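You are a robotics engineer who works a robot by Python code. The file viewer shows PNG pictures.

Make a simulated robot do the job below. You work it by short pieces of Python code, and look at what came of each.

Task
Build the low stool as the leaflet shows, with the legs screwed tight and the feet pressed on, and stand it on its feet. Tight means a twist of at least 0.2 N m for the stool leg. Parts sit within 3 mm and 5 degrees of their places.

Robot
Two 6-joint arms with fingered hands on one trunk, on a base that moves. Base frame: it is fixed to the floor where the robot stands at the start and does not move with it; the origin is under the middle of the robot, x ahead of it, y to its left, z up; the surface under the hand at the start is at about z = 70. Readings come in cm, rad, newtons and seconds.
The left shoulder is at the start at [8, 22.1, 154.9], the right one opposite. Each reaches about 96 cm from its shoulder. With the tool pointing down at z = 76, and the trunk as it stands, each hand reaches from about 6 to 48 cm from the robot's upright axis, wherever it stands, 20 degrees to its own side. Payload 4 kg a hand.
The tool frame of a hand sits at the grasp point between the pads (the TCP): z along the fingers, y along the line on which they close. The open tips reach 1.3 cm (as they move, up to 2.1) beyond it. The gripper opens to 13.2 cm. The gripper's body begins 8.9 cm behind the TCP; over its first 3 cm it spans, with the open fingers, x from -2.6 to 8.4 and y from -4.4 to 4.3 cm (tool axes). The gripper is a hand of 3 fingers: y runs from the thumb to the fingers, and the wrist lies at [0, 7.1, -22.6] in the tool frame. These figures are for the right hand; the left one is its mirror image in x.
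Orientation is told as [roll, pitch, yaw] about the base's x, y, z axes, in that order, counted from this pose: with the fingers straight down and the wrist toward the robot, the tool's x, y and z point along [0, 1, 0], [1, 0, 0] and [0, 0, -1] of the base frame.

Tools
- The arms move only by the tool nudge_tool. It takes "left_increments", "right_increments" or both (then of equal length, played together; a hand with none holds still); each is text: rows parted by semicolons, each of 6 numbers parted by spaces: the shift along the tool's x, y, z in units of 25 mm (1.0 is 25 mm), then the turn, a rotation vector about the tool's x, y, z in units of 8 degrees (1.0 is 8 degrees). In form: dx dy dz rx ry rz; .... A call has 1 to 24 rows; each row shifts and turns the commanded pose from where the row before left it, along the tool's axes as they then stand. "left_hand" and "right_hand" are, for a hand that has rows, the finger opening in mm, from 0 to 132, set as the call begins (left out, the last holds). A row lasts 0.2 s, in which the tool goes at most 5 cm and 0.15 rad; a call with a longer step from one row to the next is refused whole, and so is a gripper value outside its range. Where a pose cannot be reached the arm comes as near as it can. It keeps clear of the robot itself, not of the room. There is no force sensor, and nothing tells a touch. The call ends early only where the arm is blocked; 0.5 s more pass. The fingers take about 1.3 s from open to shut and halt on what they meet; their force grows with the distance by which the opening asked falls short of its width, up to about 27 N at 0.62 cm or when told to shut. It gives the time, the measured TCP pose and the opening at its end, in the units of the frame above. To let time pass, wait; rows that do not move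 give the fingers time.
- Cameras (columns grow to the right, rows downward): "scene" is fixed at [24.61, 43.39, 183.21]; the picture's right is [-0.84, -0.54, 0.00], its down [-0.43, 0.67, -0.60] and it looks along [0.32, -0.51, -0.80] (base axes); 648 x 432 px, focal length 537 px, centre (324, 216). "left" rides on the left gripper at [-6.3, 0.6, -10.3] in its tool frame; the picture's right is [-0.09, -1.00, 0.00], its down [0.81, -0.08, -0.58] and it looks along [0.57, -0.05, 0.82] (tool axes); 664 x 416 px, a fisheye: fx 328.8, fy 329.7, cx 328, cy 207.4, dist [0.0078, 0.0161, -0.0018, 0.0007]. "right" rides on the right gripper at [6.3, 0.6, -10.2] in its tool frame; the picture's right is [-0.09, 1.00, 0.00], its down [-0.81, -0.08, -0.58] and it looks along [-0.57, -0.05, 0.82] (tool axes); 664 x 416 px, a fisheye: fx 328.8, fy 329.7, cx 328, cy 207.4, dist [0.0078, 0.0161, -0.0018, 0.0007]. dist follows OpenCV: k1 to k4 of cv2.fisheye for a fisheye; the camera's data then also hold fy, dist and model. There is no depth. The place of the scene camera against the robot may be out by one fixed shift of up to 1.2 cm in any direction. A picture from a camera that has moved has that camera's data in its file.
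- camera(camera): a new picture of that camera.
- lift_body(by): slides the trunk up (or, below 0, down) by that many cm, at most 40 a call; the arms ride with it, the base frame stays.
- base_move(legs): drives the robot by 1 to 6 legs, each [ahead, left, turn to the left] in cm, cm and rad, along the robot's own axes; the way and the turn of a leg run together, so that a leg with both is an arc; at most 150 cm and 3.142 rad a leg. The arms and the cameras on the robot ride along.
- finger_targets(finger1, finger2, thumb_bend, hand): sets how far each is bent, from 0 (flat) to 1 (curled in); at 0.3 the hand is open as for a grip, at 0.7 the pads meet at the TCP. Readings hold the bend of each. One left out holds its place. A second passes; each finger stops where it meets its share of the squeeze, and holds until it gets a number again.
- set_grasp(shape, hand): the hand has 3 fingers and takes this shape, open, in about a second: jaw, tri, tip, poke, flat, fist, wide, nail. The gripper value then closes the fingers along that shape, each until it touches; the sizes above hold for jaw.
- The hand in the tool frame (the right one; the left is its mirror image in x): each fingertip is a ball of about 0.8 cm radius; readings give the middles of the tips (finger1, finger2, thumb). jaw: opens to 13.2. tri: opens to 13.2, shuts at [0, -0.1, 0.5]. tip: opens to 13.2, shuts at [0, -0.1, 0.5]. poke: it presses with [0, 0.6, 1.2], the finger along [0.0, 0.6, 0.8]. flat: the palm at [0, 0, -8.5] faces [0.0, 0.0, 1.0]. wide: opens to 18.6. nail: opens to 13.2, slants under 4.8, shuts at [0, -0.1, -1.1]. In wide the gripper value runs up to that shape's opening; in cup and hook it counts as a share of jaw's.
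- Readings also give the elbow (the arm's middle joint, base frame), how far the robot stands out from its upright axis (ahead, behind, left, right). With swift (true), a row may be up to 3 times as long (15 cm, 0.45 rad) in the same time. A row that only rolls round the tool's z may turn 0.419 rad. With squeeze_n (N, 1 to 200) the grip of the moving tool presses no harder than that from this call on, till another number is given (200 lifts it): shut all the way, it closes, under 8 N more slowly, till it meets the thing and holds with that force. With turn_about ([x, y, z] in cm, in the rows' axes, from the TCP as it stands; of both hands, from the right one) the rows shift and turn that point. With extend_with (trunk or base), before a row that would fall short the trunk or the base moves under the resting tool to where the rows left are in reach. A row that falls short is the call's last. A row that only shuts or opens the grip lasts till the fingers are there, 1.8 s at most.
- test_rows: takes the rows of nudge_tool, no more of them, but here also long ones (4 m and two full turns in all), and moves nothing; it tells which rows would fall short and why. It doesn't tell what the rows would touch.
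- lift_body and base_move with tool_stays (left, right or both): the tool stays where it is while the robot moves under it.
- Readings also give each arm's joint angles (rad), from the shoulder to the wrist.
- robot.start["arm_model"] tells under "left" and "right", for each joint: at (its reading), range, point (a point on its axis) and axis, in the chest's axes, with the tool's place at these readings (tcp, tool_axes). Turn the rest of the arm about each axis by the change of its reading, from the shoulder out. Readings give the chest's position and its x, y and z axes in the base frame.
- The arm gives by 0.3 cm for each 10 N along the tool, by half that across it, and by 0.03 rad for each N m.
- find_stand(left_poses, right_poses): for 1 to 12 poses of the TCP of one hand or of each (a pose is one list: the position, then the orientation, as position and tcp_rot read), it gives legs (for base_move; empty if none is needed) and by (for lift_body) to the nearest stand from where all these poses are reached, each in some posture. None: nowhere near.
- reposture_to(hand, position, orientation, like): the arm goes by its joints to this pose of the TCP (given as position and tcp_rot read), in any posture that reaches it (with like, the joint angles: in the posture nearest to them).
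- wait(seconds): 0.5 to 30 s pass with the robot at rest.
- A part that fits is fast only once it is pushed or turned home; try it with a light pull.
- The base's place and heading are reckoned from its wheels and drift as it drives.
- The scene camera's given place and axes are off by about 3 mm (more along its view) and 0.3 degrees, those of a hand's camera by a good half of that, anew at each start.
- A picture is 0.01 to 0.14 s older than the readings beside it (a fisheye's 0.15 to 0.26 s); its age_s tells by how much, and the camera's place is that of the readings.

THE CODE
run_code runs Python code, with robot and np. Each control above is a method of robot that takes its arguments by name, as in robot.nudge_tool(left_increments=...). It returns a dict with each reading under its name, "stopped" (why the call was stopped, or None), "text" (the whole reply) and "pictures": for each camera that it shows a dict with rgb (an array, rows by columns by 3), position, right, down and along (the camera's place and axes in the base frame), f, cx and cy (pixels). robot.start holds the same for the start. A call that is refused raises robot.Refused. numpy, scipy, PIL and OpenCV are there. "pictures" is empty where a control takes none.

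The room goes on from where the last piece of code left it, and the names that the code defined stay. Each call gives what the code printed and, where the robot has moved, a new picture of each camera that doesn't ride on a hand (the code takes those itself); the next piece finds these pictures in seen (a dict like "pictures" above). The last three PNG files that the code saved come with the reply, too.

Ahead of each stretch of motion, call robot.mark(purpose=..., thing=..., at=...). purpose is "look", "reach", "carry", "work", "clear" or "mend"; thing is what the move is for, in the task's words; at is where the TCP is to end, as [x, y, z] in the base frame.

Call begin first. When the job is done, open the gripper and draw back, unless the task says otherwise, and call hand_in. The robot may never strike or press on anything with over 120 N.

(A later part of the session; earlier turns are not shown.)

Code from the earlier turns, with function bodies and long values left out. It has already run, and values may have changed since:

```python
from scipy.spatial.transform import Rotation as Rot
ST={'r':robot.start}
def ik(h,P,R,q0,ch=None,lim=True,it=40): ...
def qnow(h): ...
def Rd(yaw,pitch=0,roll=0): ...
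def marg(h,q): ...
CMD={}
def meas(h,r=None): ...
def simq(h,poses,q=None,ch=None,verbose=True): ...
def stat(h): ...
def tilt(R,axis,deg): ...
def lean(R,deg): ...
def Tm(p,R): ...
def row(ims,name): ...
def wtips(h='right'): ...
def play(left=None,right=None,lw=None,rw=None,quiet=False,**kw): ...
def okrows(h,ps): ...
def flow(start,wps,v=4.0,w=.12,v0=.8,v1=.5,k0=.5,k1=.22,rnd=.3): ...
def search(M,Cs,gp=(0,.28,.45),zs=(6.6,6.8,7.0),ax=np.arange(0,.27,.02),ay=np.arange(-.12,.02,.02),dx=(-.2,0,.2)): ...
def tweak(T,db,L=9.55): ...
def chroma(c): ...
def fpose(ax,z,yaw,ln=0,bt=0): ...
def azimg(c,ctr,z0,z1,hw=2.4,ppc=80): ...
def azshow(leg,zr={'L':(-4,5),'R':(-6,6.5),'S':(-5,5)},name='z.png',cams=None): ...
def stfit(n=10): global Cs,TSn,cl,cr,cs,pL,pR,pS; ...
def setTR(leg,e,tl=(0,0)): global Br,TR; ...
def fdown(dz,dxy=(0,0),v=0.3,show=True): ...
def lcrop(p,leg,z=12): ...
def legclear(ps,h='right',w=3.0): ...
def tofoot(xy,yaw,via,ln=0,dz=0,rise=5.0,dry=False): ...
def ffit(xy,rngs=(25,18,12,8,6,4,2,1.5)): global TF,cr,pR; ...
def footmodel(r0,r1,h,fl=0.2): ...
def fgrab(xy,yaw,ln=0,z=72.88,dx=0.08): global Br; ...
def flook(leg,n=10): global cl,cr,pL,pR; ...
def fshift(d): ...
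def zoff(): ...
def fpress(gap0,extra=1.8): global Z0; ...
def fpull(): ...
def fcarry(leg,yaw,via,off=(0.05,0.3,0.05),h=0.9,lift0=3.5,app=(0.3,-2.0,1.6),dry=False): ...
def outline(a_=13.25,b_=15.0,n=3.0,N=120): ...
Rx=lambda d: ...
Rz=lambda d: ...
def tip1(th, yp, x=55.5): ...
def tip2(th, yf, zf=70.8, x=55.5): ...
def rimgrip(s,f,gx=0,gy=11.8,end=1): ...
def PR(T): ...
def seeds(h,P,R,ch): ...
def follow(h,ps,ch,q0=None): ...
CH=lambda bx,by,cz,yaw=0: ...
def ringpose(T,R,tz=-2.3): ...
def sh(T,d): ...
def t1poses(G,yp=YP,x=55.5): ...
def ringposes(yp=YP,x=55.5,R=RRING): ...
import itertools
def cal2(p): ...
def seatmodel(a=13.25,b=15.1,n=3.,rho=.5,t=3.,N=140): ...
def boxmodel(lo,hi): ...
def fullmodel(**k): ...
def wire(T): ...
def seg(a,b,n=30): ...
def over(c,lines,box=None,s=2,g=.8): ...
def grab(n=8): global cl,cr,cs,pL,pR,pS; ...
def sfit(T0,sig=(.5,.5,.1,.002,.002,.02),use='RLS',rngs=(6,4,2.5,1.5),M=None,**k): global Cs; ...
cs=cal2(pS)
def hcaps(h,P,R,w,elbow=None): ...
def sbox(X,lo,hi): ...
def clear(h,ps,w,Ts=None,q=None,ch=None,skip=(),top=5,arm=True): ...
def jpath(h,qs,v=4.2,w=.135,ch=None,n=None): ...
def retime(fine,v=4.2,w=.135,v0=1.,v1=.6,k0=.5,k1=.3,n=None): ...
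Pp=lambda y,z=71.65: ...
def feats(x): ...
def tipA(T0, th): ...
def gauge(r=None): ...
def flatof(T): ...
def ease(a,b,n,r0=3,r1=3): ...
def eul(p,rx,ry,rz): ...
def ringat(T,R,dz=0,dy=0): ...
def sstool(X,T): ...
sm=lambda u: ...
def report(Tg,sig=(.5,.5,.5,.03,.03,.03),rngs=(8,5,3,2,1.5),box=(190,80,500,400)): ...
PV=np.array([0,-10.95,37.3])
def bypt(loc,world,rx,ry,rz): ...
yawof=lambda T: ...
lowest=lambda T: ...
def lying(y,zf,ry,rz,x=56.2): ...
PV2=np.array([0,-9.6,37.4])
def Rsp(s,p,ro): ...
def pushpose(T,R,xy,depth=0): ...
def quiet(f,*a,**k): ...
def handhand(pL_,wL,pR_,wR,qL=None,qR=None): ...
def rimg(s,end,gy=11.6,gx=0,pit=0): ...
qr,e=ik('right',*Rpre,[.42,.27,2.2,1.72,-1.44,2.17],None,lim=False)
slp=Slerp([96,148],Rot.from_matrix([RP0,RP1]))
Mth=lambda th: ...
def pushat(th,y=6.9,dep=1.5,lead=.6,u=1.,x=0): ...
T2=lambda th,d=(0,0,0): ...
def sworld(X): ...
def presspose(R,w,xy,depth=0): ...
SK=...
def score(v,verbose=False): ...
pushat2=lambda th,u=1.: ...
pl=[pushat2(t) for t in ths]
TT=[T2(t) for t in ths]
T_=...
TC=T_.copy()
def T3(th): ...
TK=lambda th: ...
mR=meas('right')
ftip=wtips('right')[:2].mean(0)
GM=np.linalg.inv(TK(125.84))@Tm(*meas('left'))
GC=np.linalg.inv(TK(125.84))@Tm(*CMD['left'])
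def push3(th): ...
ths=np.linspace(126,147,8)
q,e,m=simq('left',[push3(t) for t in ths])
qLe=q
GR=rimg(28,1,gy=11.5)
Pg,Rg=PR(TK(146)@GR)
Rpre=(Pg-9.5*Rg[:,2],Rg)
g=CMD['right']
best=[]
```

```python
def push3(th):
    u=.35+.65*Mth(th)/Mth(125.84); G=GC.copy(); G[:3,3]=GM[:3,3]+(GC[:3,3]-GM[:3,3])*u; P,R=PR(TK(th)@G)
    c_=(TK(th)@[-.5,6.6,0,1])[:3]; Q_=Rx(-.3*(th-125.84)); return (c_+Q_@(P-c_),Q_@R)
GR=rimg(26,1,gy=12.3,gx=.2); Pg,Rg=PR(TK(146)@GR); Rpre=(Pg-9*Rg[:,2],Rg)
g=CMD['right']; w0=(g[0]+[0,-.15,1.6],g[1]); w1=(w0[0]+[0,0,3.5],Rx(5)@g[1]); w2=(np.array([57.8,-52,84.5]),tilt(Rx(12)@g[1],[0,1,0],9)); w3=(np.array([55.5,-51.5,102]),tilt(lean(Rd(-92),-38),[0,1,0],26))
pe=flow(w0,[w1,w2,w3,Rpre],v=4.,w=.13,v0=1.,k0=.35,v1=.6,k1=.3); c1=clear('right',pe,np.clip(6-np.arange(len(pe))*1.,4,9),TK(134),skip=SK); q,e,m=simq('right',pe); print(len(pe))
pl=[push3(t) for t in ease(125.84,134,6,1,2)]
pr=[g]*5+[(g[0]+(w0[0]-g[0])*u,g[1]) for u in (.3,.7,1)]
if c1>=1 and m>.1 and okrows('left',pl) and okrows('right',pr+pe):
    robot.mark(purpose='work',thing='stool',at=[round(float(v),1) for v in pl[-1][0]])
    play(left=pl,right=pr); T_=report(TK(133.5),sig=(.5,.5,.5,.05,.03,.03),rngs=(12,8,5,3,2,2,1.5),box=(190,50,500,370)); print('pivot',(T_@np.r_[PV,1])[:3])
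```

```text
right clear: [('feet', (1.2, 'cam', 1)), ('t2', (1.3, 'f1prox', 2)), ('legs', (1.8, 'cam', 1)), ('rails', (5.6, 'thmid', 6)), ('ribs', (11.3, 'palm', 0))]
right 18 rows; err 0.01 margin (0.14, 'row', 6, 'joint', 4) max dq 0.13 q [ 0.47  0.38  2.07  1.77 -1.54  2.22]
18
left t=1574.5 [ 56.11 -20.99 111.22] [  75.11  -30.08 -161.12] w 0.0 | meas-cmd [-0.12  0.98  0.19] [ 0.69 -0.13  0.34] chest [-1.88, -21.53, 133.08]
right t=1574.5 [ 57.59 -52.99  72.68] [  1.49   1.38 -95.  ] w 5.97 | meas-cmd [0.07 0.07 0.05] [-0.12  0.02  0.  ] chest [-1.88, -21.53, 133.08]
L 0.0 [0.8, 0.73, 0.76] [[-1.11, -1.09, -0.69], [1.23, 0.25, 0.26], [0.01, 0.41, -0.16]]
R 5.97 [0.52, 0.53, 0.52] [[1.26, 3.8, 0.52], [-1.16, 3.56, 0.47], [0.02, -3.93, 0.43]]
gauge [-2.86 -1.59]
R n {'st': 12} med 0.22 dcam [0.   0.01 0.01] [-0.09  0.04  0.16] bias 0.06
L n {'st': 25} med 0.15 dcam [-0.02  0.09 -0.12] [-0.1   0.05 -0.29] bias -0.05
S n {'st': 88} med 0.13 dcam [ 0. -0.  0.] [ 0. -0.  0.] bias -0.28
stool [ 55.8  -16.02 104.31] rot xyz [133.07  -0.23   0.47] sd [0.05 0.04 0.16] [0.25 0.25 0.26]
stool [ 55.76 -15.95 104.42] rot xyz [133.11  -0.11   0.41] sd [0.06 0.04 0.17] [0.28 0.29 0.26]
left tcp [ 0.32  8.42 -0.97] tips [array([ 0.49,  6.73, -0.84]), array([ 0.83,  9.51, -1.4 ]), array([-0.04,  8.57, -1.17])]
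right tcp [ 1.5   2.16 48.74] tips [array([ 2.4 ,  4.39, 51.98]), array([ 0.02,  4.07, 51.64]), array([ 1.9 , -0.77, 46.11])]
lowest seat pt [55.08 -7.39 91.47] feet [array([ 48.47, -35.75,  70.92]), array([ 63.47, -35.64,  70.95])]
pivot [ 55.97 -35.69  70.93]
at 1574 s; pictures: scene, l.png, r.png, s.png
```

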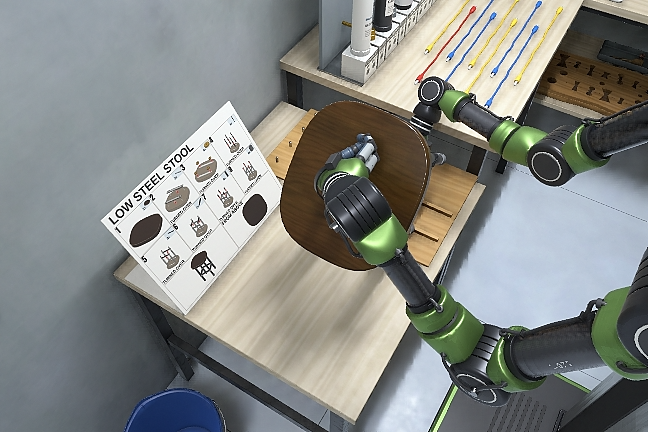

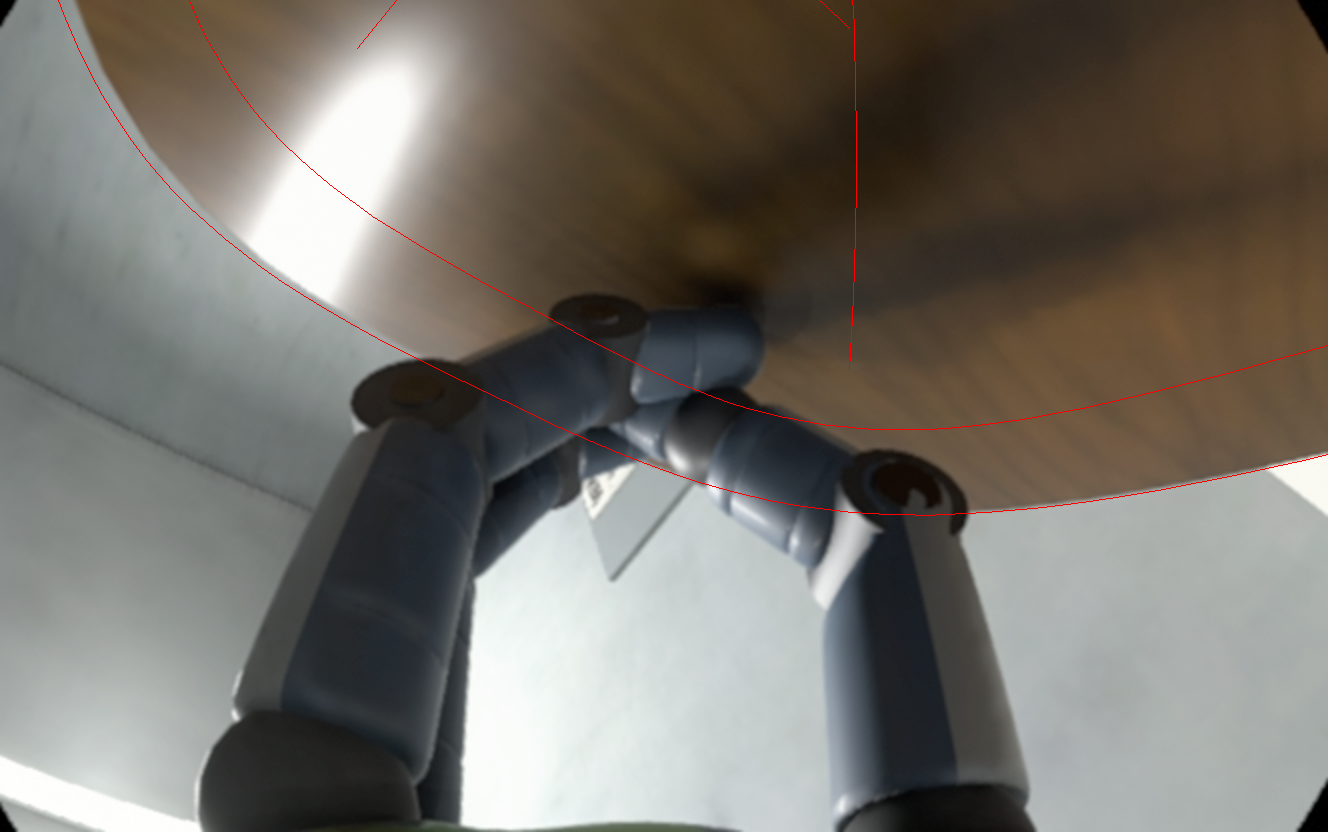

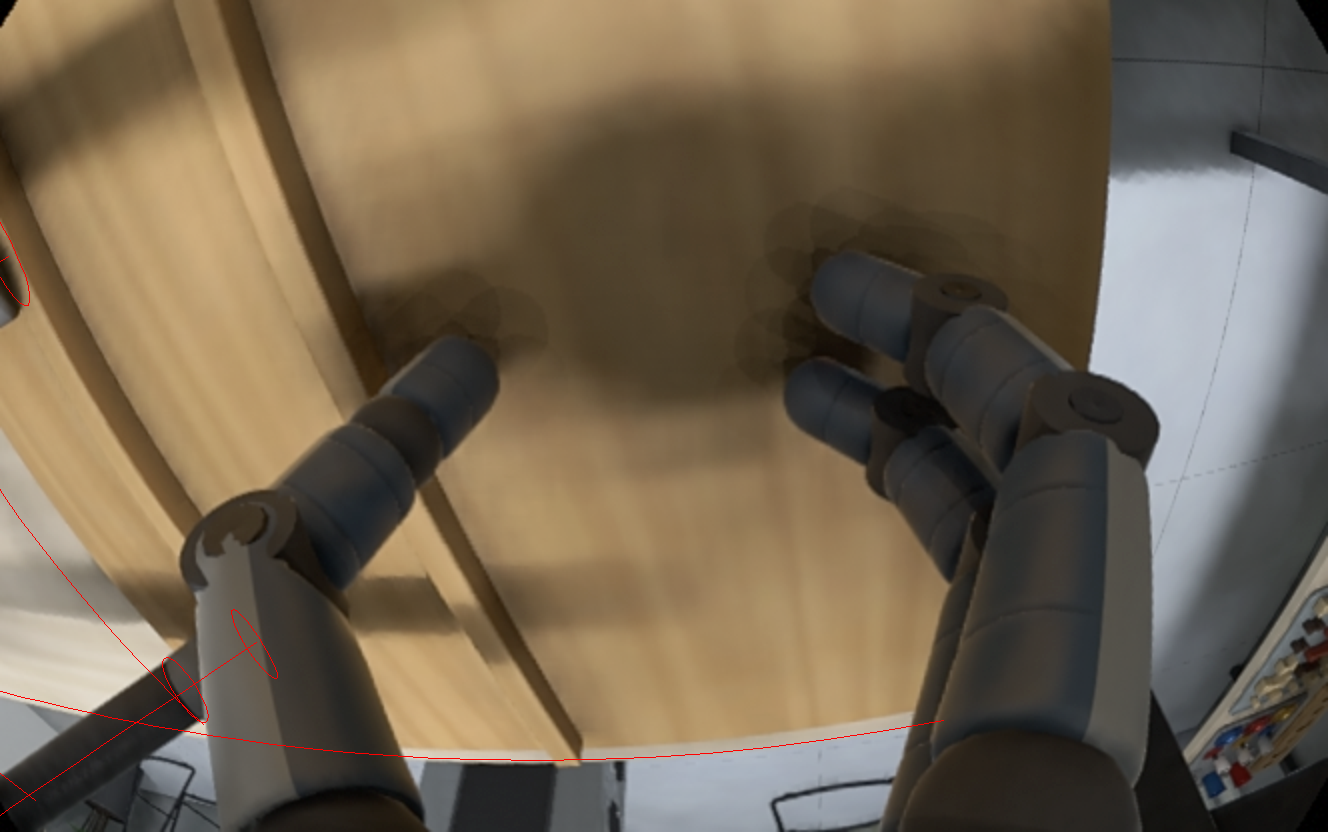

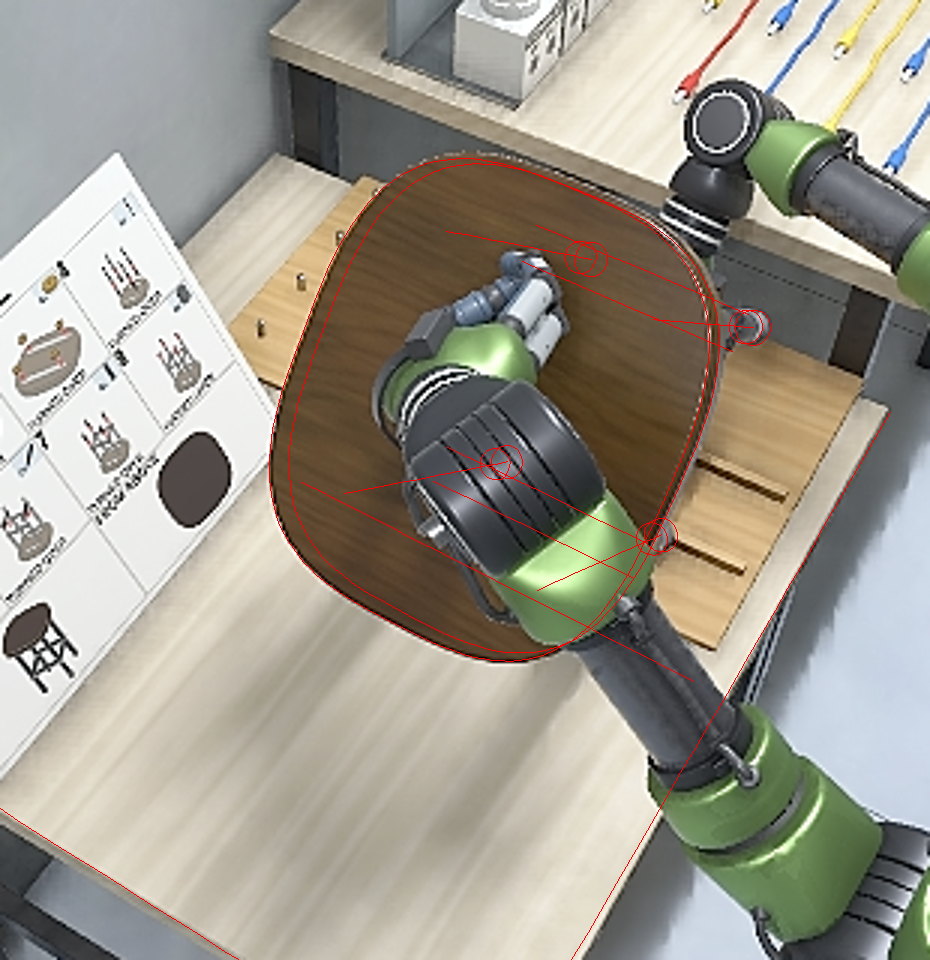

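```python
pe=flow(CMD['right'],[w1,w2,w3,Rpre],v=4.,w=.13,v0=1.,k0=.35,v1=.6,k1=.3); n=len(pe)+2
ths=np.r_[[134]*(n-10),ease(134,146.5,10,2,3)]; pl=[push3(t) for t in ths]; pe+=[pe[-1]]*2
c1=clear('right',pe,np.clip(6-np.arange(n)*1.,4.6,9),[TK(t) for t in ths],skip=SK); q,e,m=simq('right',pe); simq('left',pl); print(n)
if c1>=1 and m>.1 and n<=24 and okrows('left',pl) and okrows('right',pe):
    robot.mark(purpose='reach',thing='seat',at=[round(float(v),1) for v in Pg])
    play(left=pl,right=pe,rw=46); T_=report(TK(146),sig=(.5,.5,.5,.05,.03,.03),rngs=(12,8,5,3,2,2,1.5),box=(220,10,530,330)); print('pivot',(T_@np.r_[PV,1])[:3])
```

```text
right clear: [('t2', (1.2, 'f1prox', 2)), ('feet', (1.2, 'cam', 1)), ('legs', (1.8, 'cam', 1)), ('seat', (3.9, 'f2tip', 19)), ('rails', (5.3, 'thmid', 6))]
right 20 rows; err 0.01 margin (0.135, 'row', 6, 'joint', 4) max dq 0.13 q [ 0.48  0.38  2.09  1.78 -1.54  2.23]
left 20 rows; err 0.01 margin (0.47, 'row', 19, 'joint', 4) max dq 0.04 q [-0.31  0.41  2.06  0.26 -1.54 -1.61]
20
left t=1579.1 [ 56.41 -29.99 113.87] [  66.46  -27.27 -157.05] w 0.0 | meas-cmd [0.15 0.43 0.36] [ 0.03 -0.25  0.24] chest [-1.79, -21.79, 133.11]
right t=1579.1 [ 52.41 -41.57 118.85] [ 26.18  56.09 -89.38] w 4.57 | meas-cmd [0.05 0.1  0.17] [ 0.09 -0.1  -0.33] chest [-1.79, -21.79, 133.11]
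L 0.0 [0.8, 0.73, 0.75] [[-1.22, -1.27, -0.65], [1.23, 0.25, 0.26], [0.0, 0.41, -0.09]]
R 4.57 [0.56, 0.56, 0.56] [[1.18, 3.09, 0.46], [-1.2, 3.06, 0.47], [0.07, -3.15, 0.44]]
gauge [-1.51  0.06]
R n {'st': 172} med 0.17 dcam [ 0.01 -0.52  0.1 ] [-0.27  0.3   0.57] bias 0.06
L n {'st': 22} med 0.11 dcam [-0.13  0.16  0.  ] [ 0.39 -0.05 -0.  ] bias 0.02
S n {'st': 80} med 0.17 dcam [-0.  0.  0.] [-0.  0.  0.] bias -0.06
stool [ 55.97 -24.02 108.25] rot xyz [147.51   0.15   1.19] sd [0.05 0.03 0.14] [0.24 0.37 0.25]
stool [ 55.98 -23.99 108.28] rot xyz [147.52   0.45   0.93] sd [0.06 0.03 0.13] [0.22 0.41 0.23]
left tcp [ 0.29  8.07 -1.49] tips [array([ 0.58,  6.27, -1.04]), array([ 0.79,  9.11, -2.04]), array([-0.06,  8.23, -1.64])]
right tcp [-3.94 20.44  0.52] tips [array([-2.66, 20.63,  3.6 ]), array([-4.79, 19.56,  3.61]), array([-3.69, 20.  , -2.62])]
lowest seat pt [ 57.2  -12.46  97.87] feet [array([ 48.36, -34.91,  71.  ]), array([ 63.36, -34.66,  70.88])]
pivot [ 55.86 -34.79  70.94]
at 1579 s; pictures: scene, l.png, r.png, s.png
```

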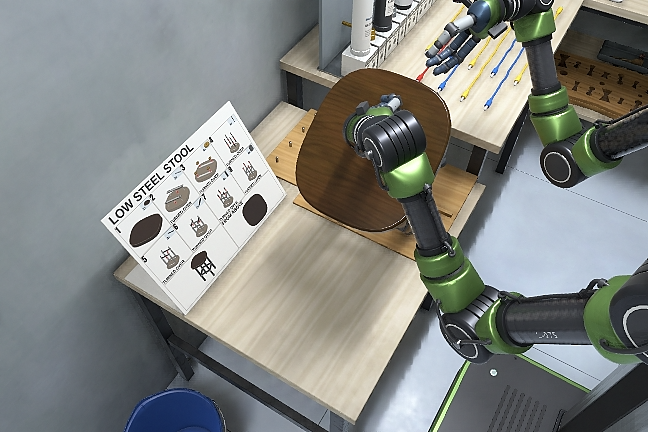

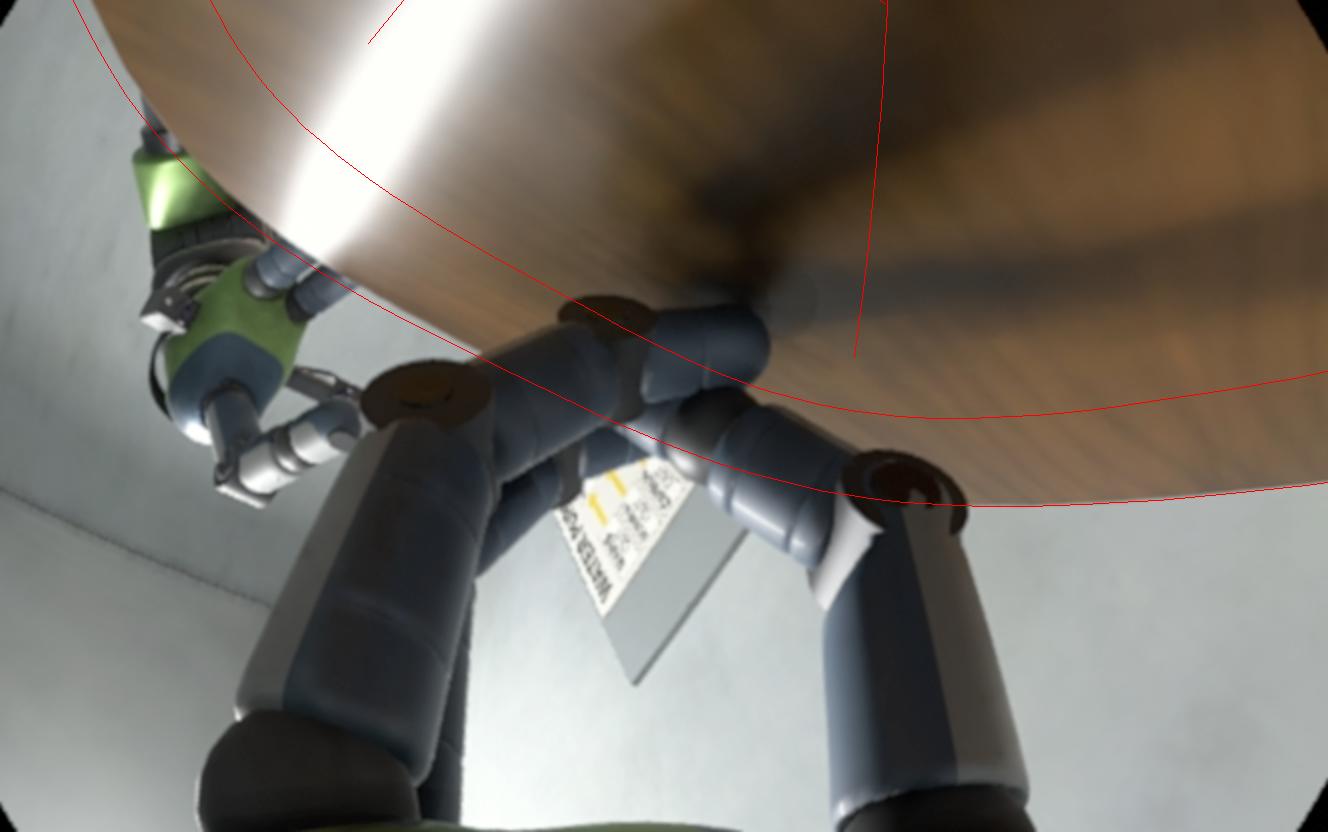

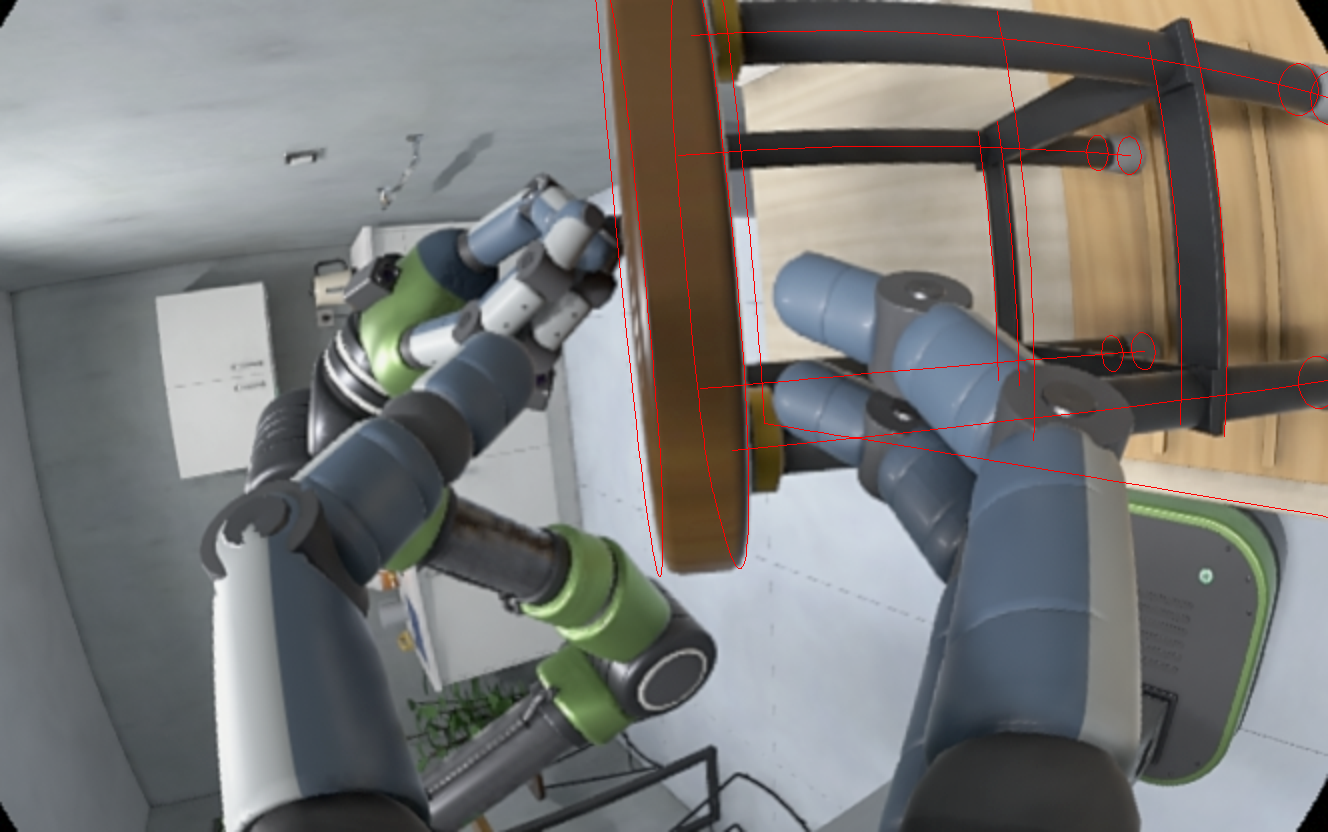

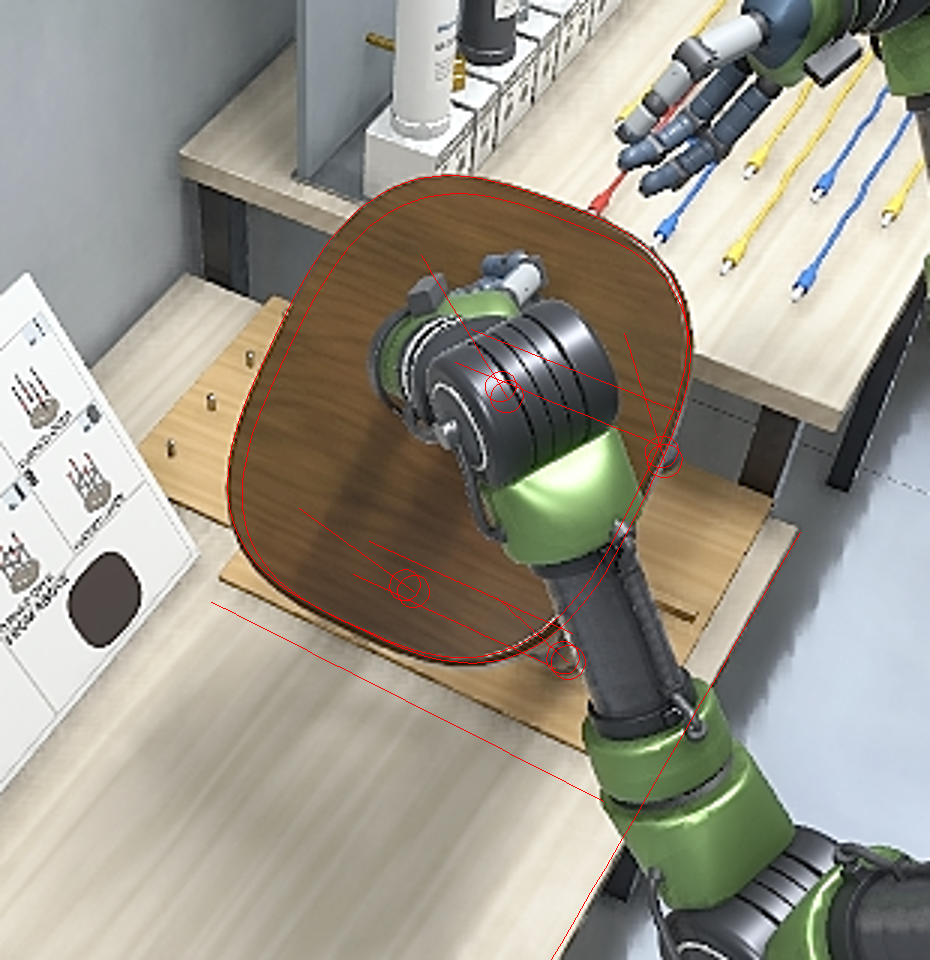

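```python
TC=T_.copy(); e=Rot.from_matrix(TC[:3,:3]).as_euler('xyz',degrees=True); TC2=eul(TC[:3,3],e[0],.1,.9)
GR=rimg(26,1,gy=12.1,gx=.1); Pg,Rg=PR(TC2@GR); print(Pg, (np.linalg.inv(TC2)@np.r_[Pg,1])[:3])
pr=flow(CMD['right'],[(Pg-6*Rg[:,2],Rg),(Pg,Rg)],v=1.5,v0=.5,k0=.4,v1=.25,k1=.25); c1=clear('right',pr,5.8,TC2); q,e,m=simq('right',pr); print(len(pr),handhand(meas('left'),0,(Pg,Rg),5.8,qnow('left'),q))
if c1>.9 and okrows('right',pr):
    robot.mark(purpose='reach',thing='seat',at=[round(float(v),1) for v in Pg])
    play(right=pr,rw=58); T_=report(TC2,sig=(.3,.3,.3,.02,.005,.01),rngs=(5,3,2,1.5),box=(220,10,530,330))
```

```text
[ 56.07 -35.28 113.83] [-0.1  12.5   1.38]
right clear: [('seat', (1.4, 'f2tip', 4)), ('legs', (3.9, 'f2tip', 7)), ('bars', (4.1, 'f2tip', 6)), ('rails', (15.9, 'fore', 10)), ('t2', (19.1, 'fore', 0))]
right 11 rows; err 0.01 margin (0.477, 'row', 0, 'joint', 4) max dq 0.03 q [ 0.3   0.3   2.01  1.68 -1.43  2.06]
11 (0.7, 'f1tip', 'thtip')
right t=1581.7 [ 56.29 -35.07 113.84] [ 25.67  57.3  -89.61] w 5.73 | meas-cmd [0.22 0.21 0.01] [-0.22  0.08 -0.23] chest [-1.77, -21.79, 133.11]
L 0.0 [0.8, 0.73, 0.75] [[-1.22, -1.27, -0.65], [1.23, 0.25, 0.26], [0.0, 0.41, -0.09]]
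R 5.73 [0.53, 0.53, 0.53] [[1.21, 3.69, 0.44], [-1.2, 3.63, 0.55], [0.03, -3.77, 0.41]]
gauge [-1.31  0.13]
R n {'st': 115} med 0.16 dcam [-0.02 -0.08 -0.32] [-0.04 -0.34  0.4 ] bias 0.15
L n {'st': 17} med 0.14 dcam [-0.04  0.08 -0.02] [-0.19 -0.04 -0.05] bias -0.05
S n {'st': 64} med 0.17 dcam [0. 0. 0.] [-0.  0.  0.] bias -0.21
stool [ 55.99 -23.91 108.15] rot xyz [147.19   0.14   0.9 ] sd [0.05 0.03 0.12] [0.24 0.23 0.18]
stool [ 55.97 -23.85 108.2 ] rot xyz [147.09   0.14   0.89] sd [0.05 0.03 0.13] [0.23 0.23 0.18]
left tcp [ 0.29  8.36 -1.27] tips [array([ 0.56,  6.56, -0.84]), array([ 0.79,  9.41, -1.82]), array([-0.06,  8.53, -1.43])]
right tcp [ 0.13 12.48  1.36] tips [array([ 1.4 , 12.61,  5.05]), array([-0.71, 11.45,  4.98]), array([ 0.35, 12.14, -2.41])]
lowest seat pt [ 56.72 -12.41  97.7 ] feet [array([ 48.55, -35.05,  70.95]), array([ 63.55, -34.81,  70.92])]
at 1582 s; pictures: scene, l.png, r.png, s.png
```

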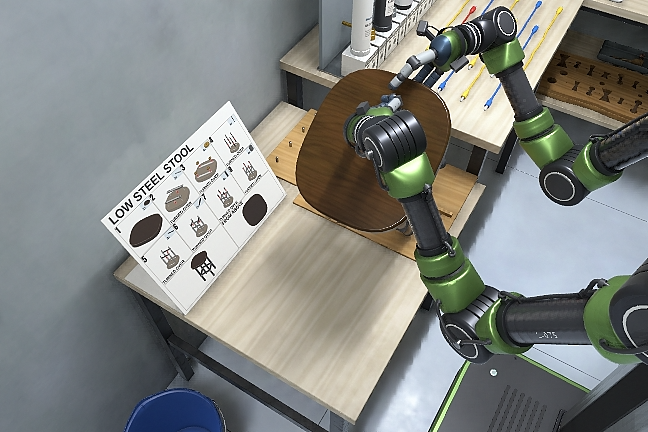

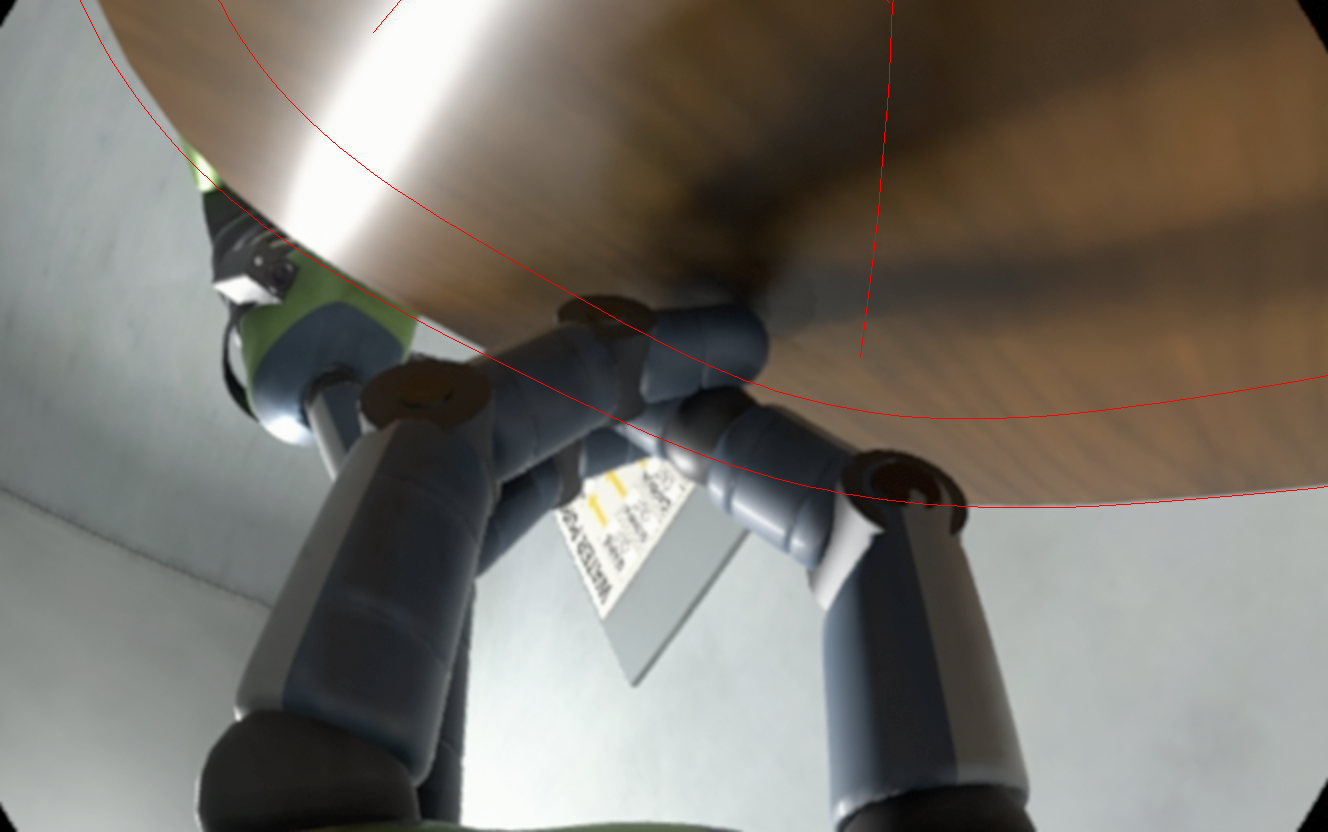

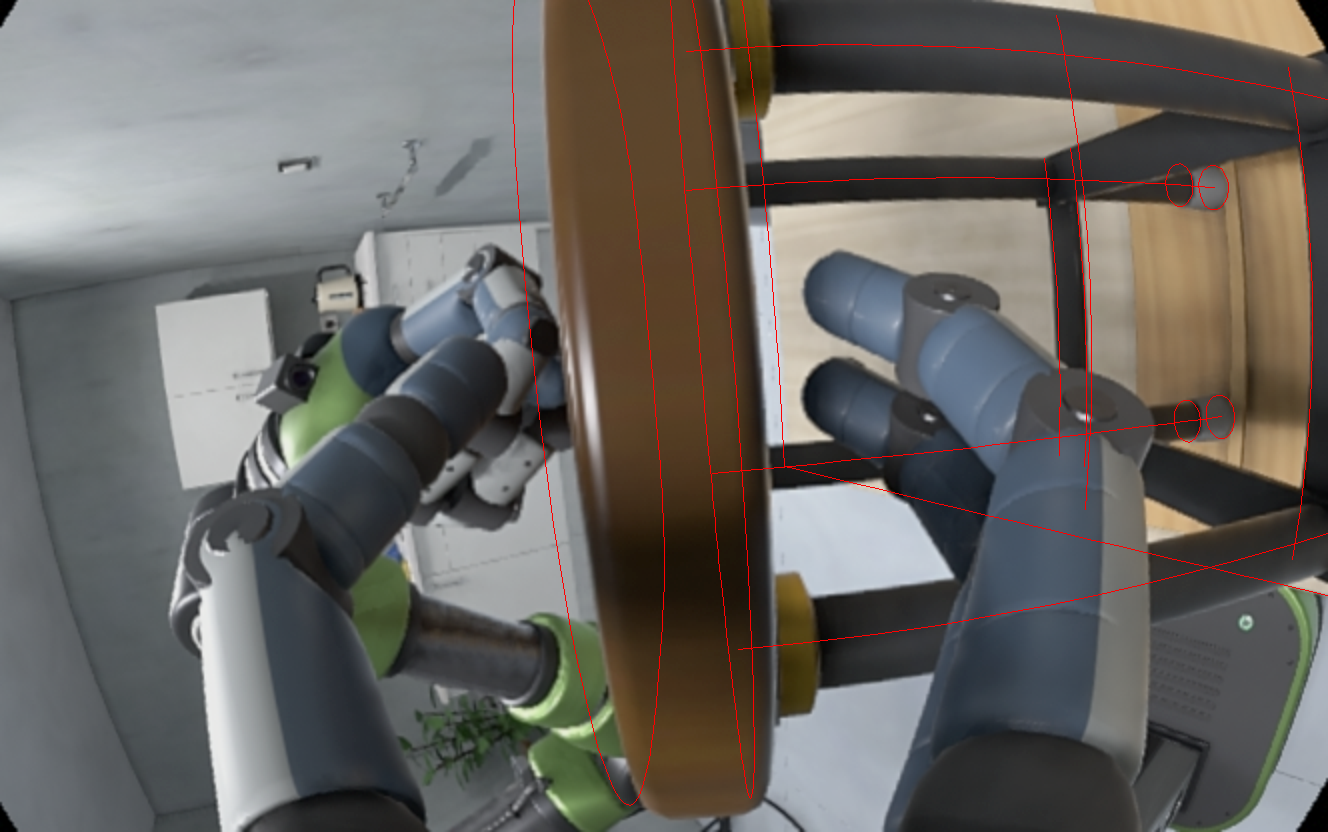

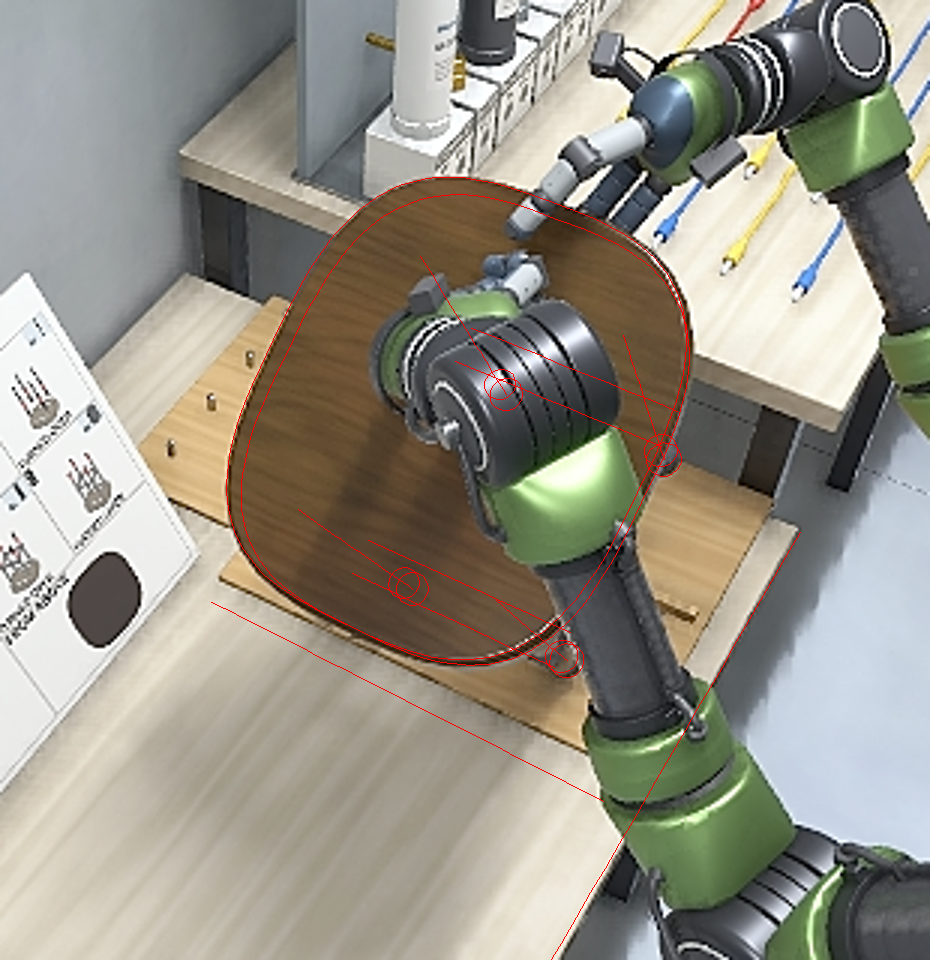

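```python
TC=T_.copy(); g=CMD['right']; g1=(g[0]+.2*TC[:3,2],g[1])
robot.mark(purpose='work',thing='stool',at=[round(float(v),1) for v in g1[0]])
play(right=[g1]*6,rw=0); print(ST['r']['right_fingertips'],ST['r']['right_bend'])
if 2.3<ST['r']['right_width']<3.0:
    gl=CMD['left']; Lb=(gl[0]-4.5*TC[:3,2]-1.5*TC[:3,1],gl[1])
    pl=flow(gl,[Lb],v=1.6,v0=.25,k0=.5,v1=1.,k1=.5); print(len(pl),Lb[0]); simq('left',pl)
    if okrows('left',pl):
        robot.mark(purpose='clear',thing='seat',at=[round(float(v),1) for v in Lb[0]])
        play(left=pl); stat('right'); T_=report(TC,sig=(.3,.3,.3,.02,.005,.01),rngs=(6,4,3,2,1.5),box=(220,10,530,330))
```

```text
right t=1583.6 [ 56.27 -35.3  113.65] [ 25.61  57.12 -89.73] w 2.73 | meas-cmd [ 0.2   0.09 -0.02] [-0.4   0.11 -0.3 ] chest [-1.76, -21.81, 133.11]
[[1.17, 2.05, 0.5], [-1.13, 2.25, 0.49], [-0.01, -1.83, 0.31]] [0.62, 0.62, 0.62]
6 [ 56.21 -26.72 116.47]
left 6 rows; err 0.01 margin (0.364, 'row', 5, 'joint', 4) max dq 0.03 q [-0.22  0.45  2.12  0.33 -1.64 -1.64]
left t=1585.5 [ 56.2  -26.73 116.39] [  66.58  -27.79 -157.28] w 0.0 | meas-cmd [-0.01 -0.01 -0.08] [-0.27  0.18  0.06] chest [-1.76, -21.84, 133.11]
right t=1585.5 [ 56.3  -35.09 113.55] [ 25.5   57.01 -89.73] w 2.73 | meas-cmd [ 0.23  0.3  -0.12] [-0.51  0.17 -0.2 ] chest [-1.76, -21.84, 133.11]
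L 0.0 [0.78, 0.73, 0.75] [[-1.21, -0.82, -0.3], [1.23, 0.25, 0.26], [0.0, 0.41, -0.09]]
R 2.73 [0.62, 0.62, 0.62] [[1.17, 2.05, 0.5], [-1.15, 2.09, 0.51], [-0.1, -2.04, 0.36]]
gauge [-0.82  0.19]
R n {'st': 112} med 0.17 dcam [ 0.06 -0.21 -0.16] [-0.03 -0.26  0.58] bias 0.13
L n {'st': 22} med 0.06 dcam [-0.16  0.37  0.02] [-0.22 -0.11 -0.14] bias -0.08
S n {'st': 70} med 0.22 dcam [0. 0. 0.] [-0. -0.  0.] bias -0.20
stool [ 55.88 -23.79 108.32] rot xyz [147.27   0.41   1.18] sd [0.06 0.04 0.16] [0.26 0.26 0.19]
stool [ 55.84 -23.68 108.45] rot xyz [147.35   0.5    1.18] sd [0.05 0.03 0.12] [0.28 0.26 0.19]
left tcp [ 0.22  6.86 -5.03] tips [array([ 0.2 ,  5.51, -4.41]), array([ 0.72,  7.9 , -5.59]), array([-0.13,  7.02, -5.19])]
right tcp [ 0.18 12.37  1.87] tips [array([ 1.45, 12.45,  3.92]), array([-0.63, 11.41,  3.96]), array([ 0.25, 11.99, -0.17])]
lowest seat pt [ 57.01 -12.18  98.  ] feet [array([ 48.24, -34.74,  71.21]), array([ 63.24, -34.43,  71.07])]
at 1585 s; pictures: scene, l.png, r.png, s.png
```

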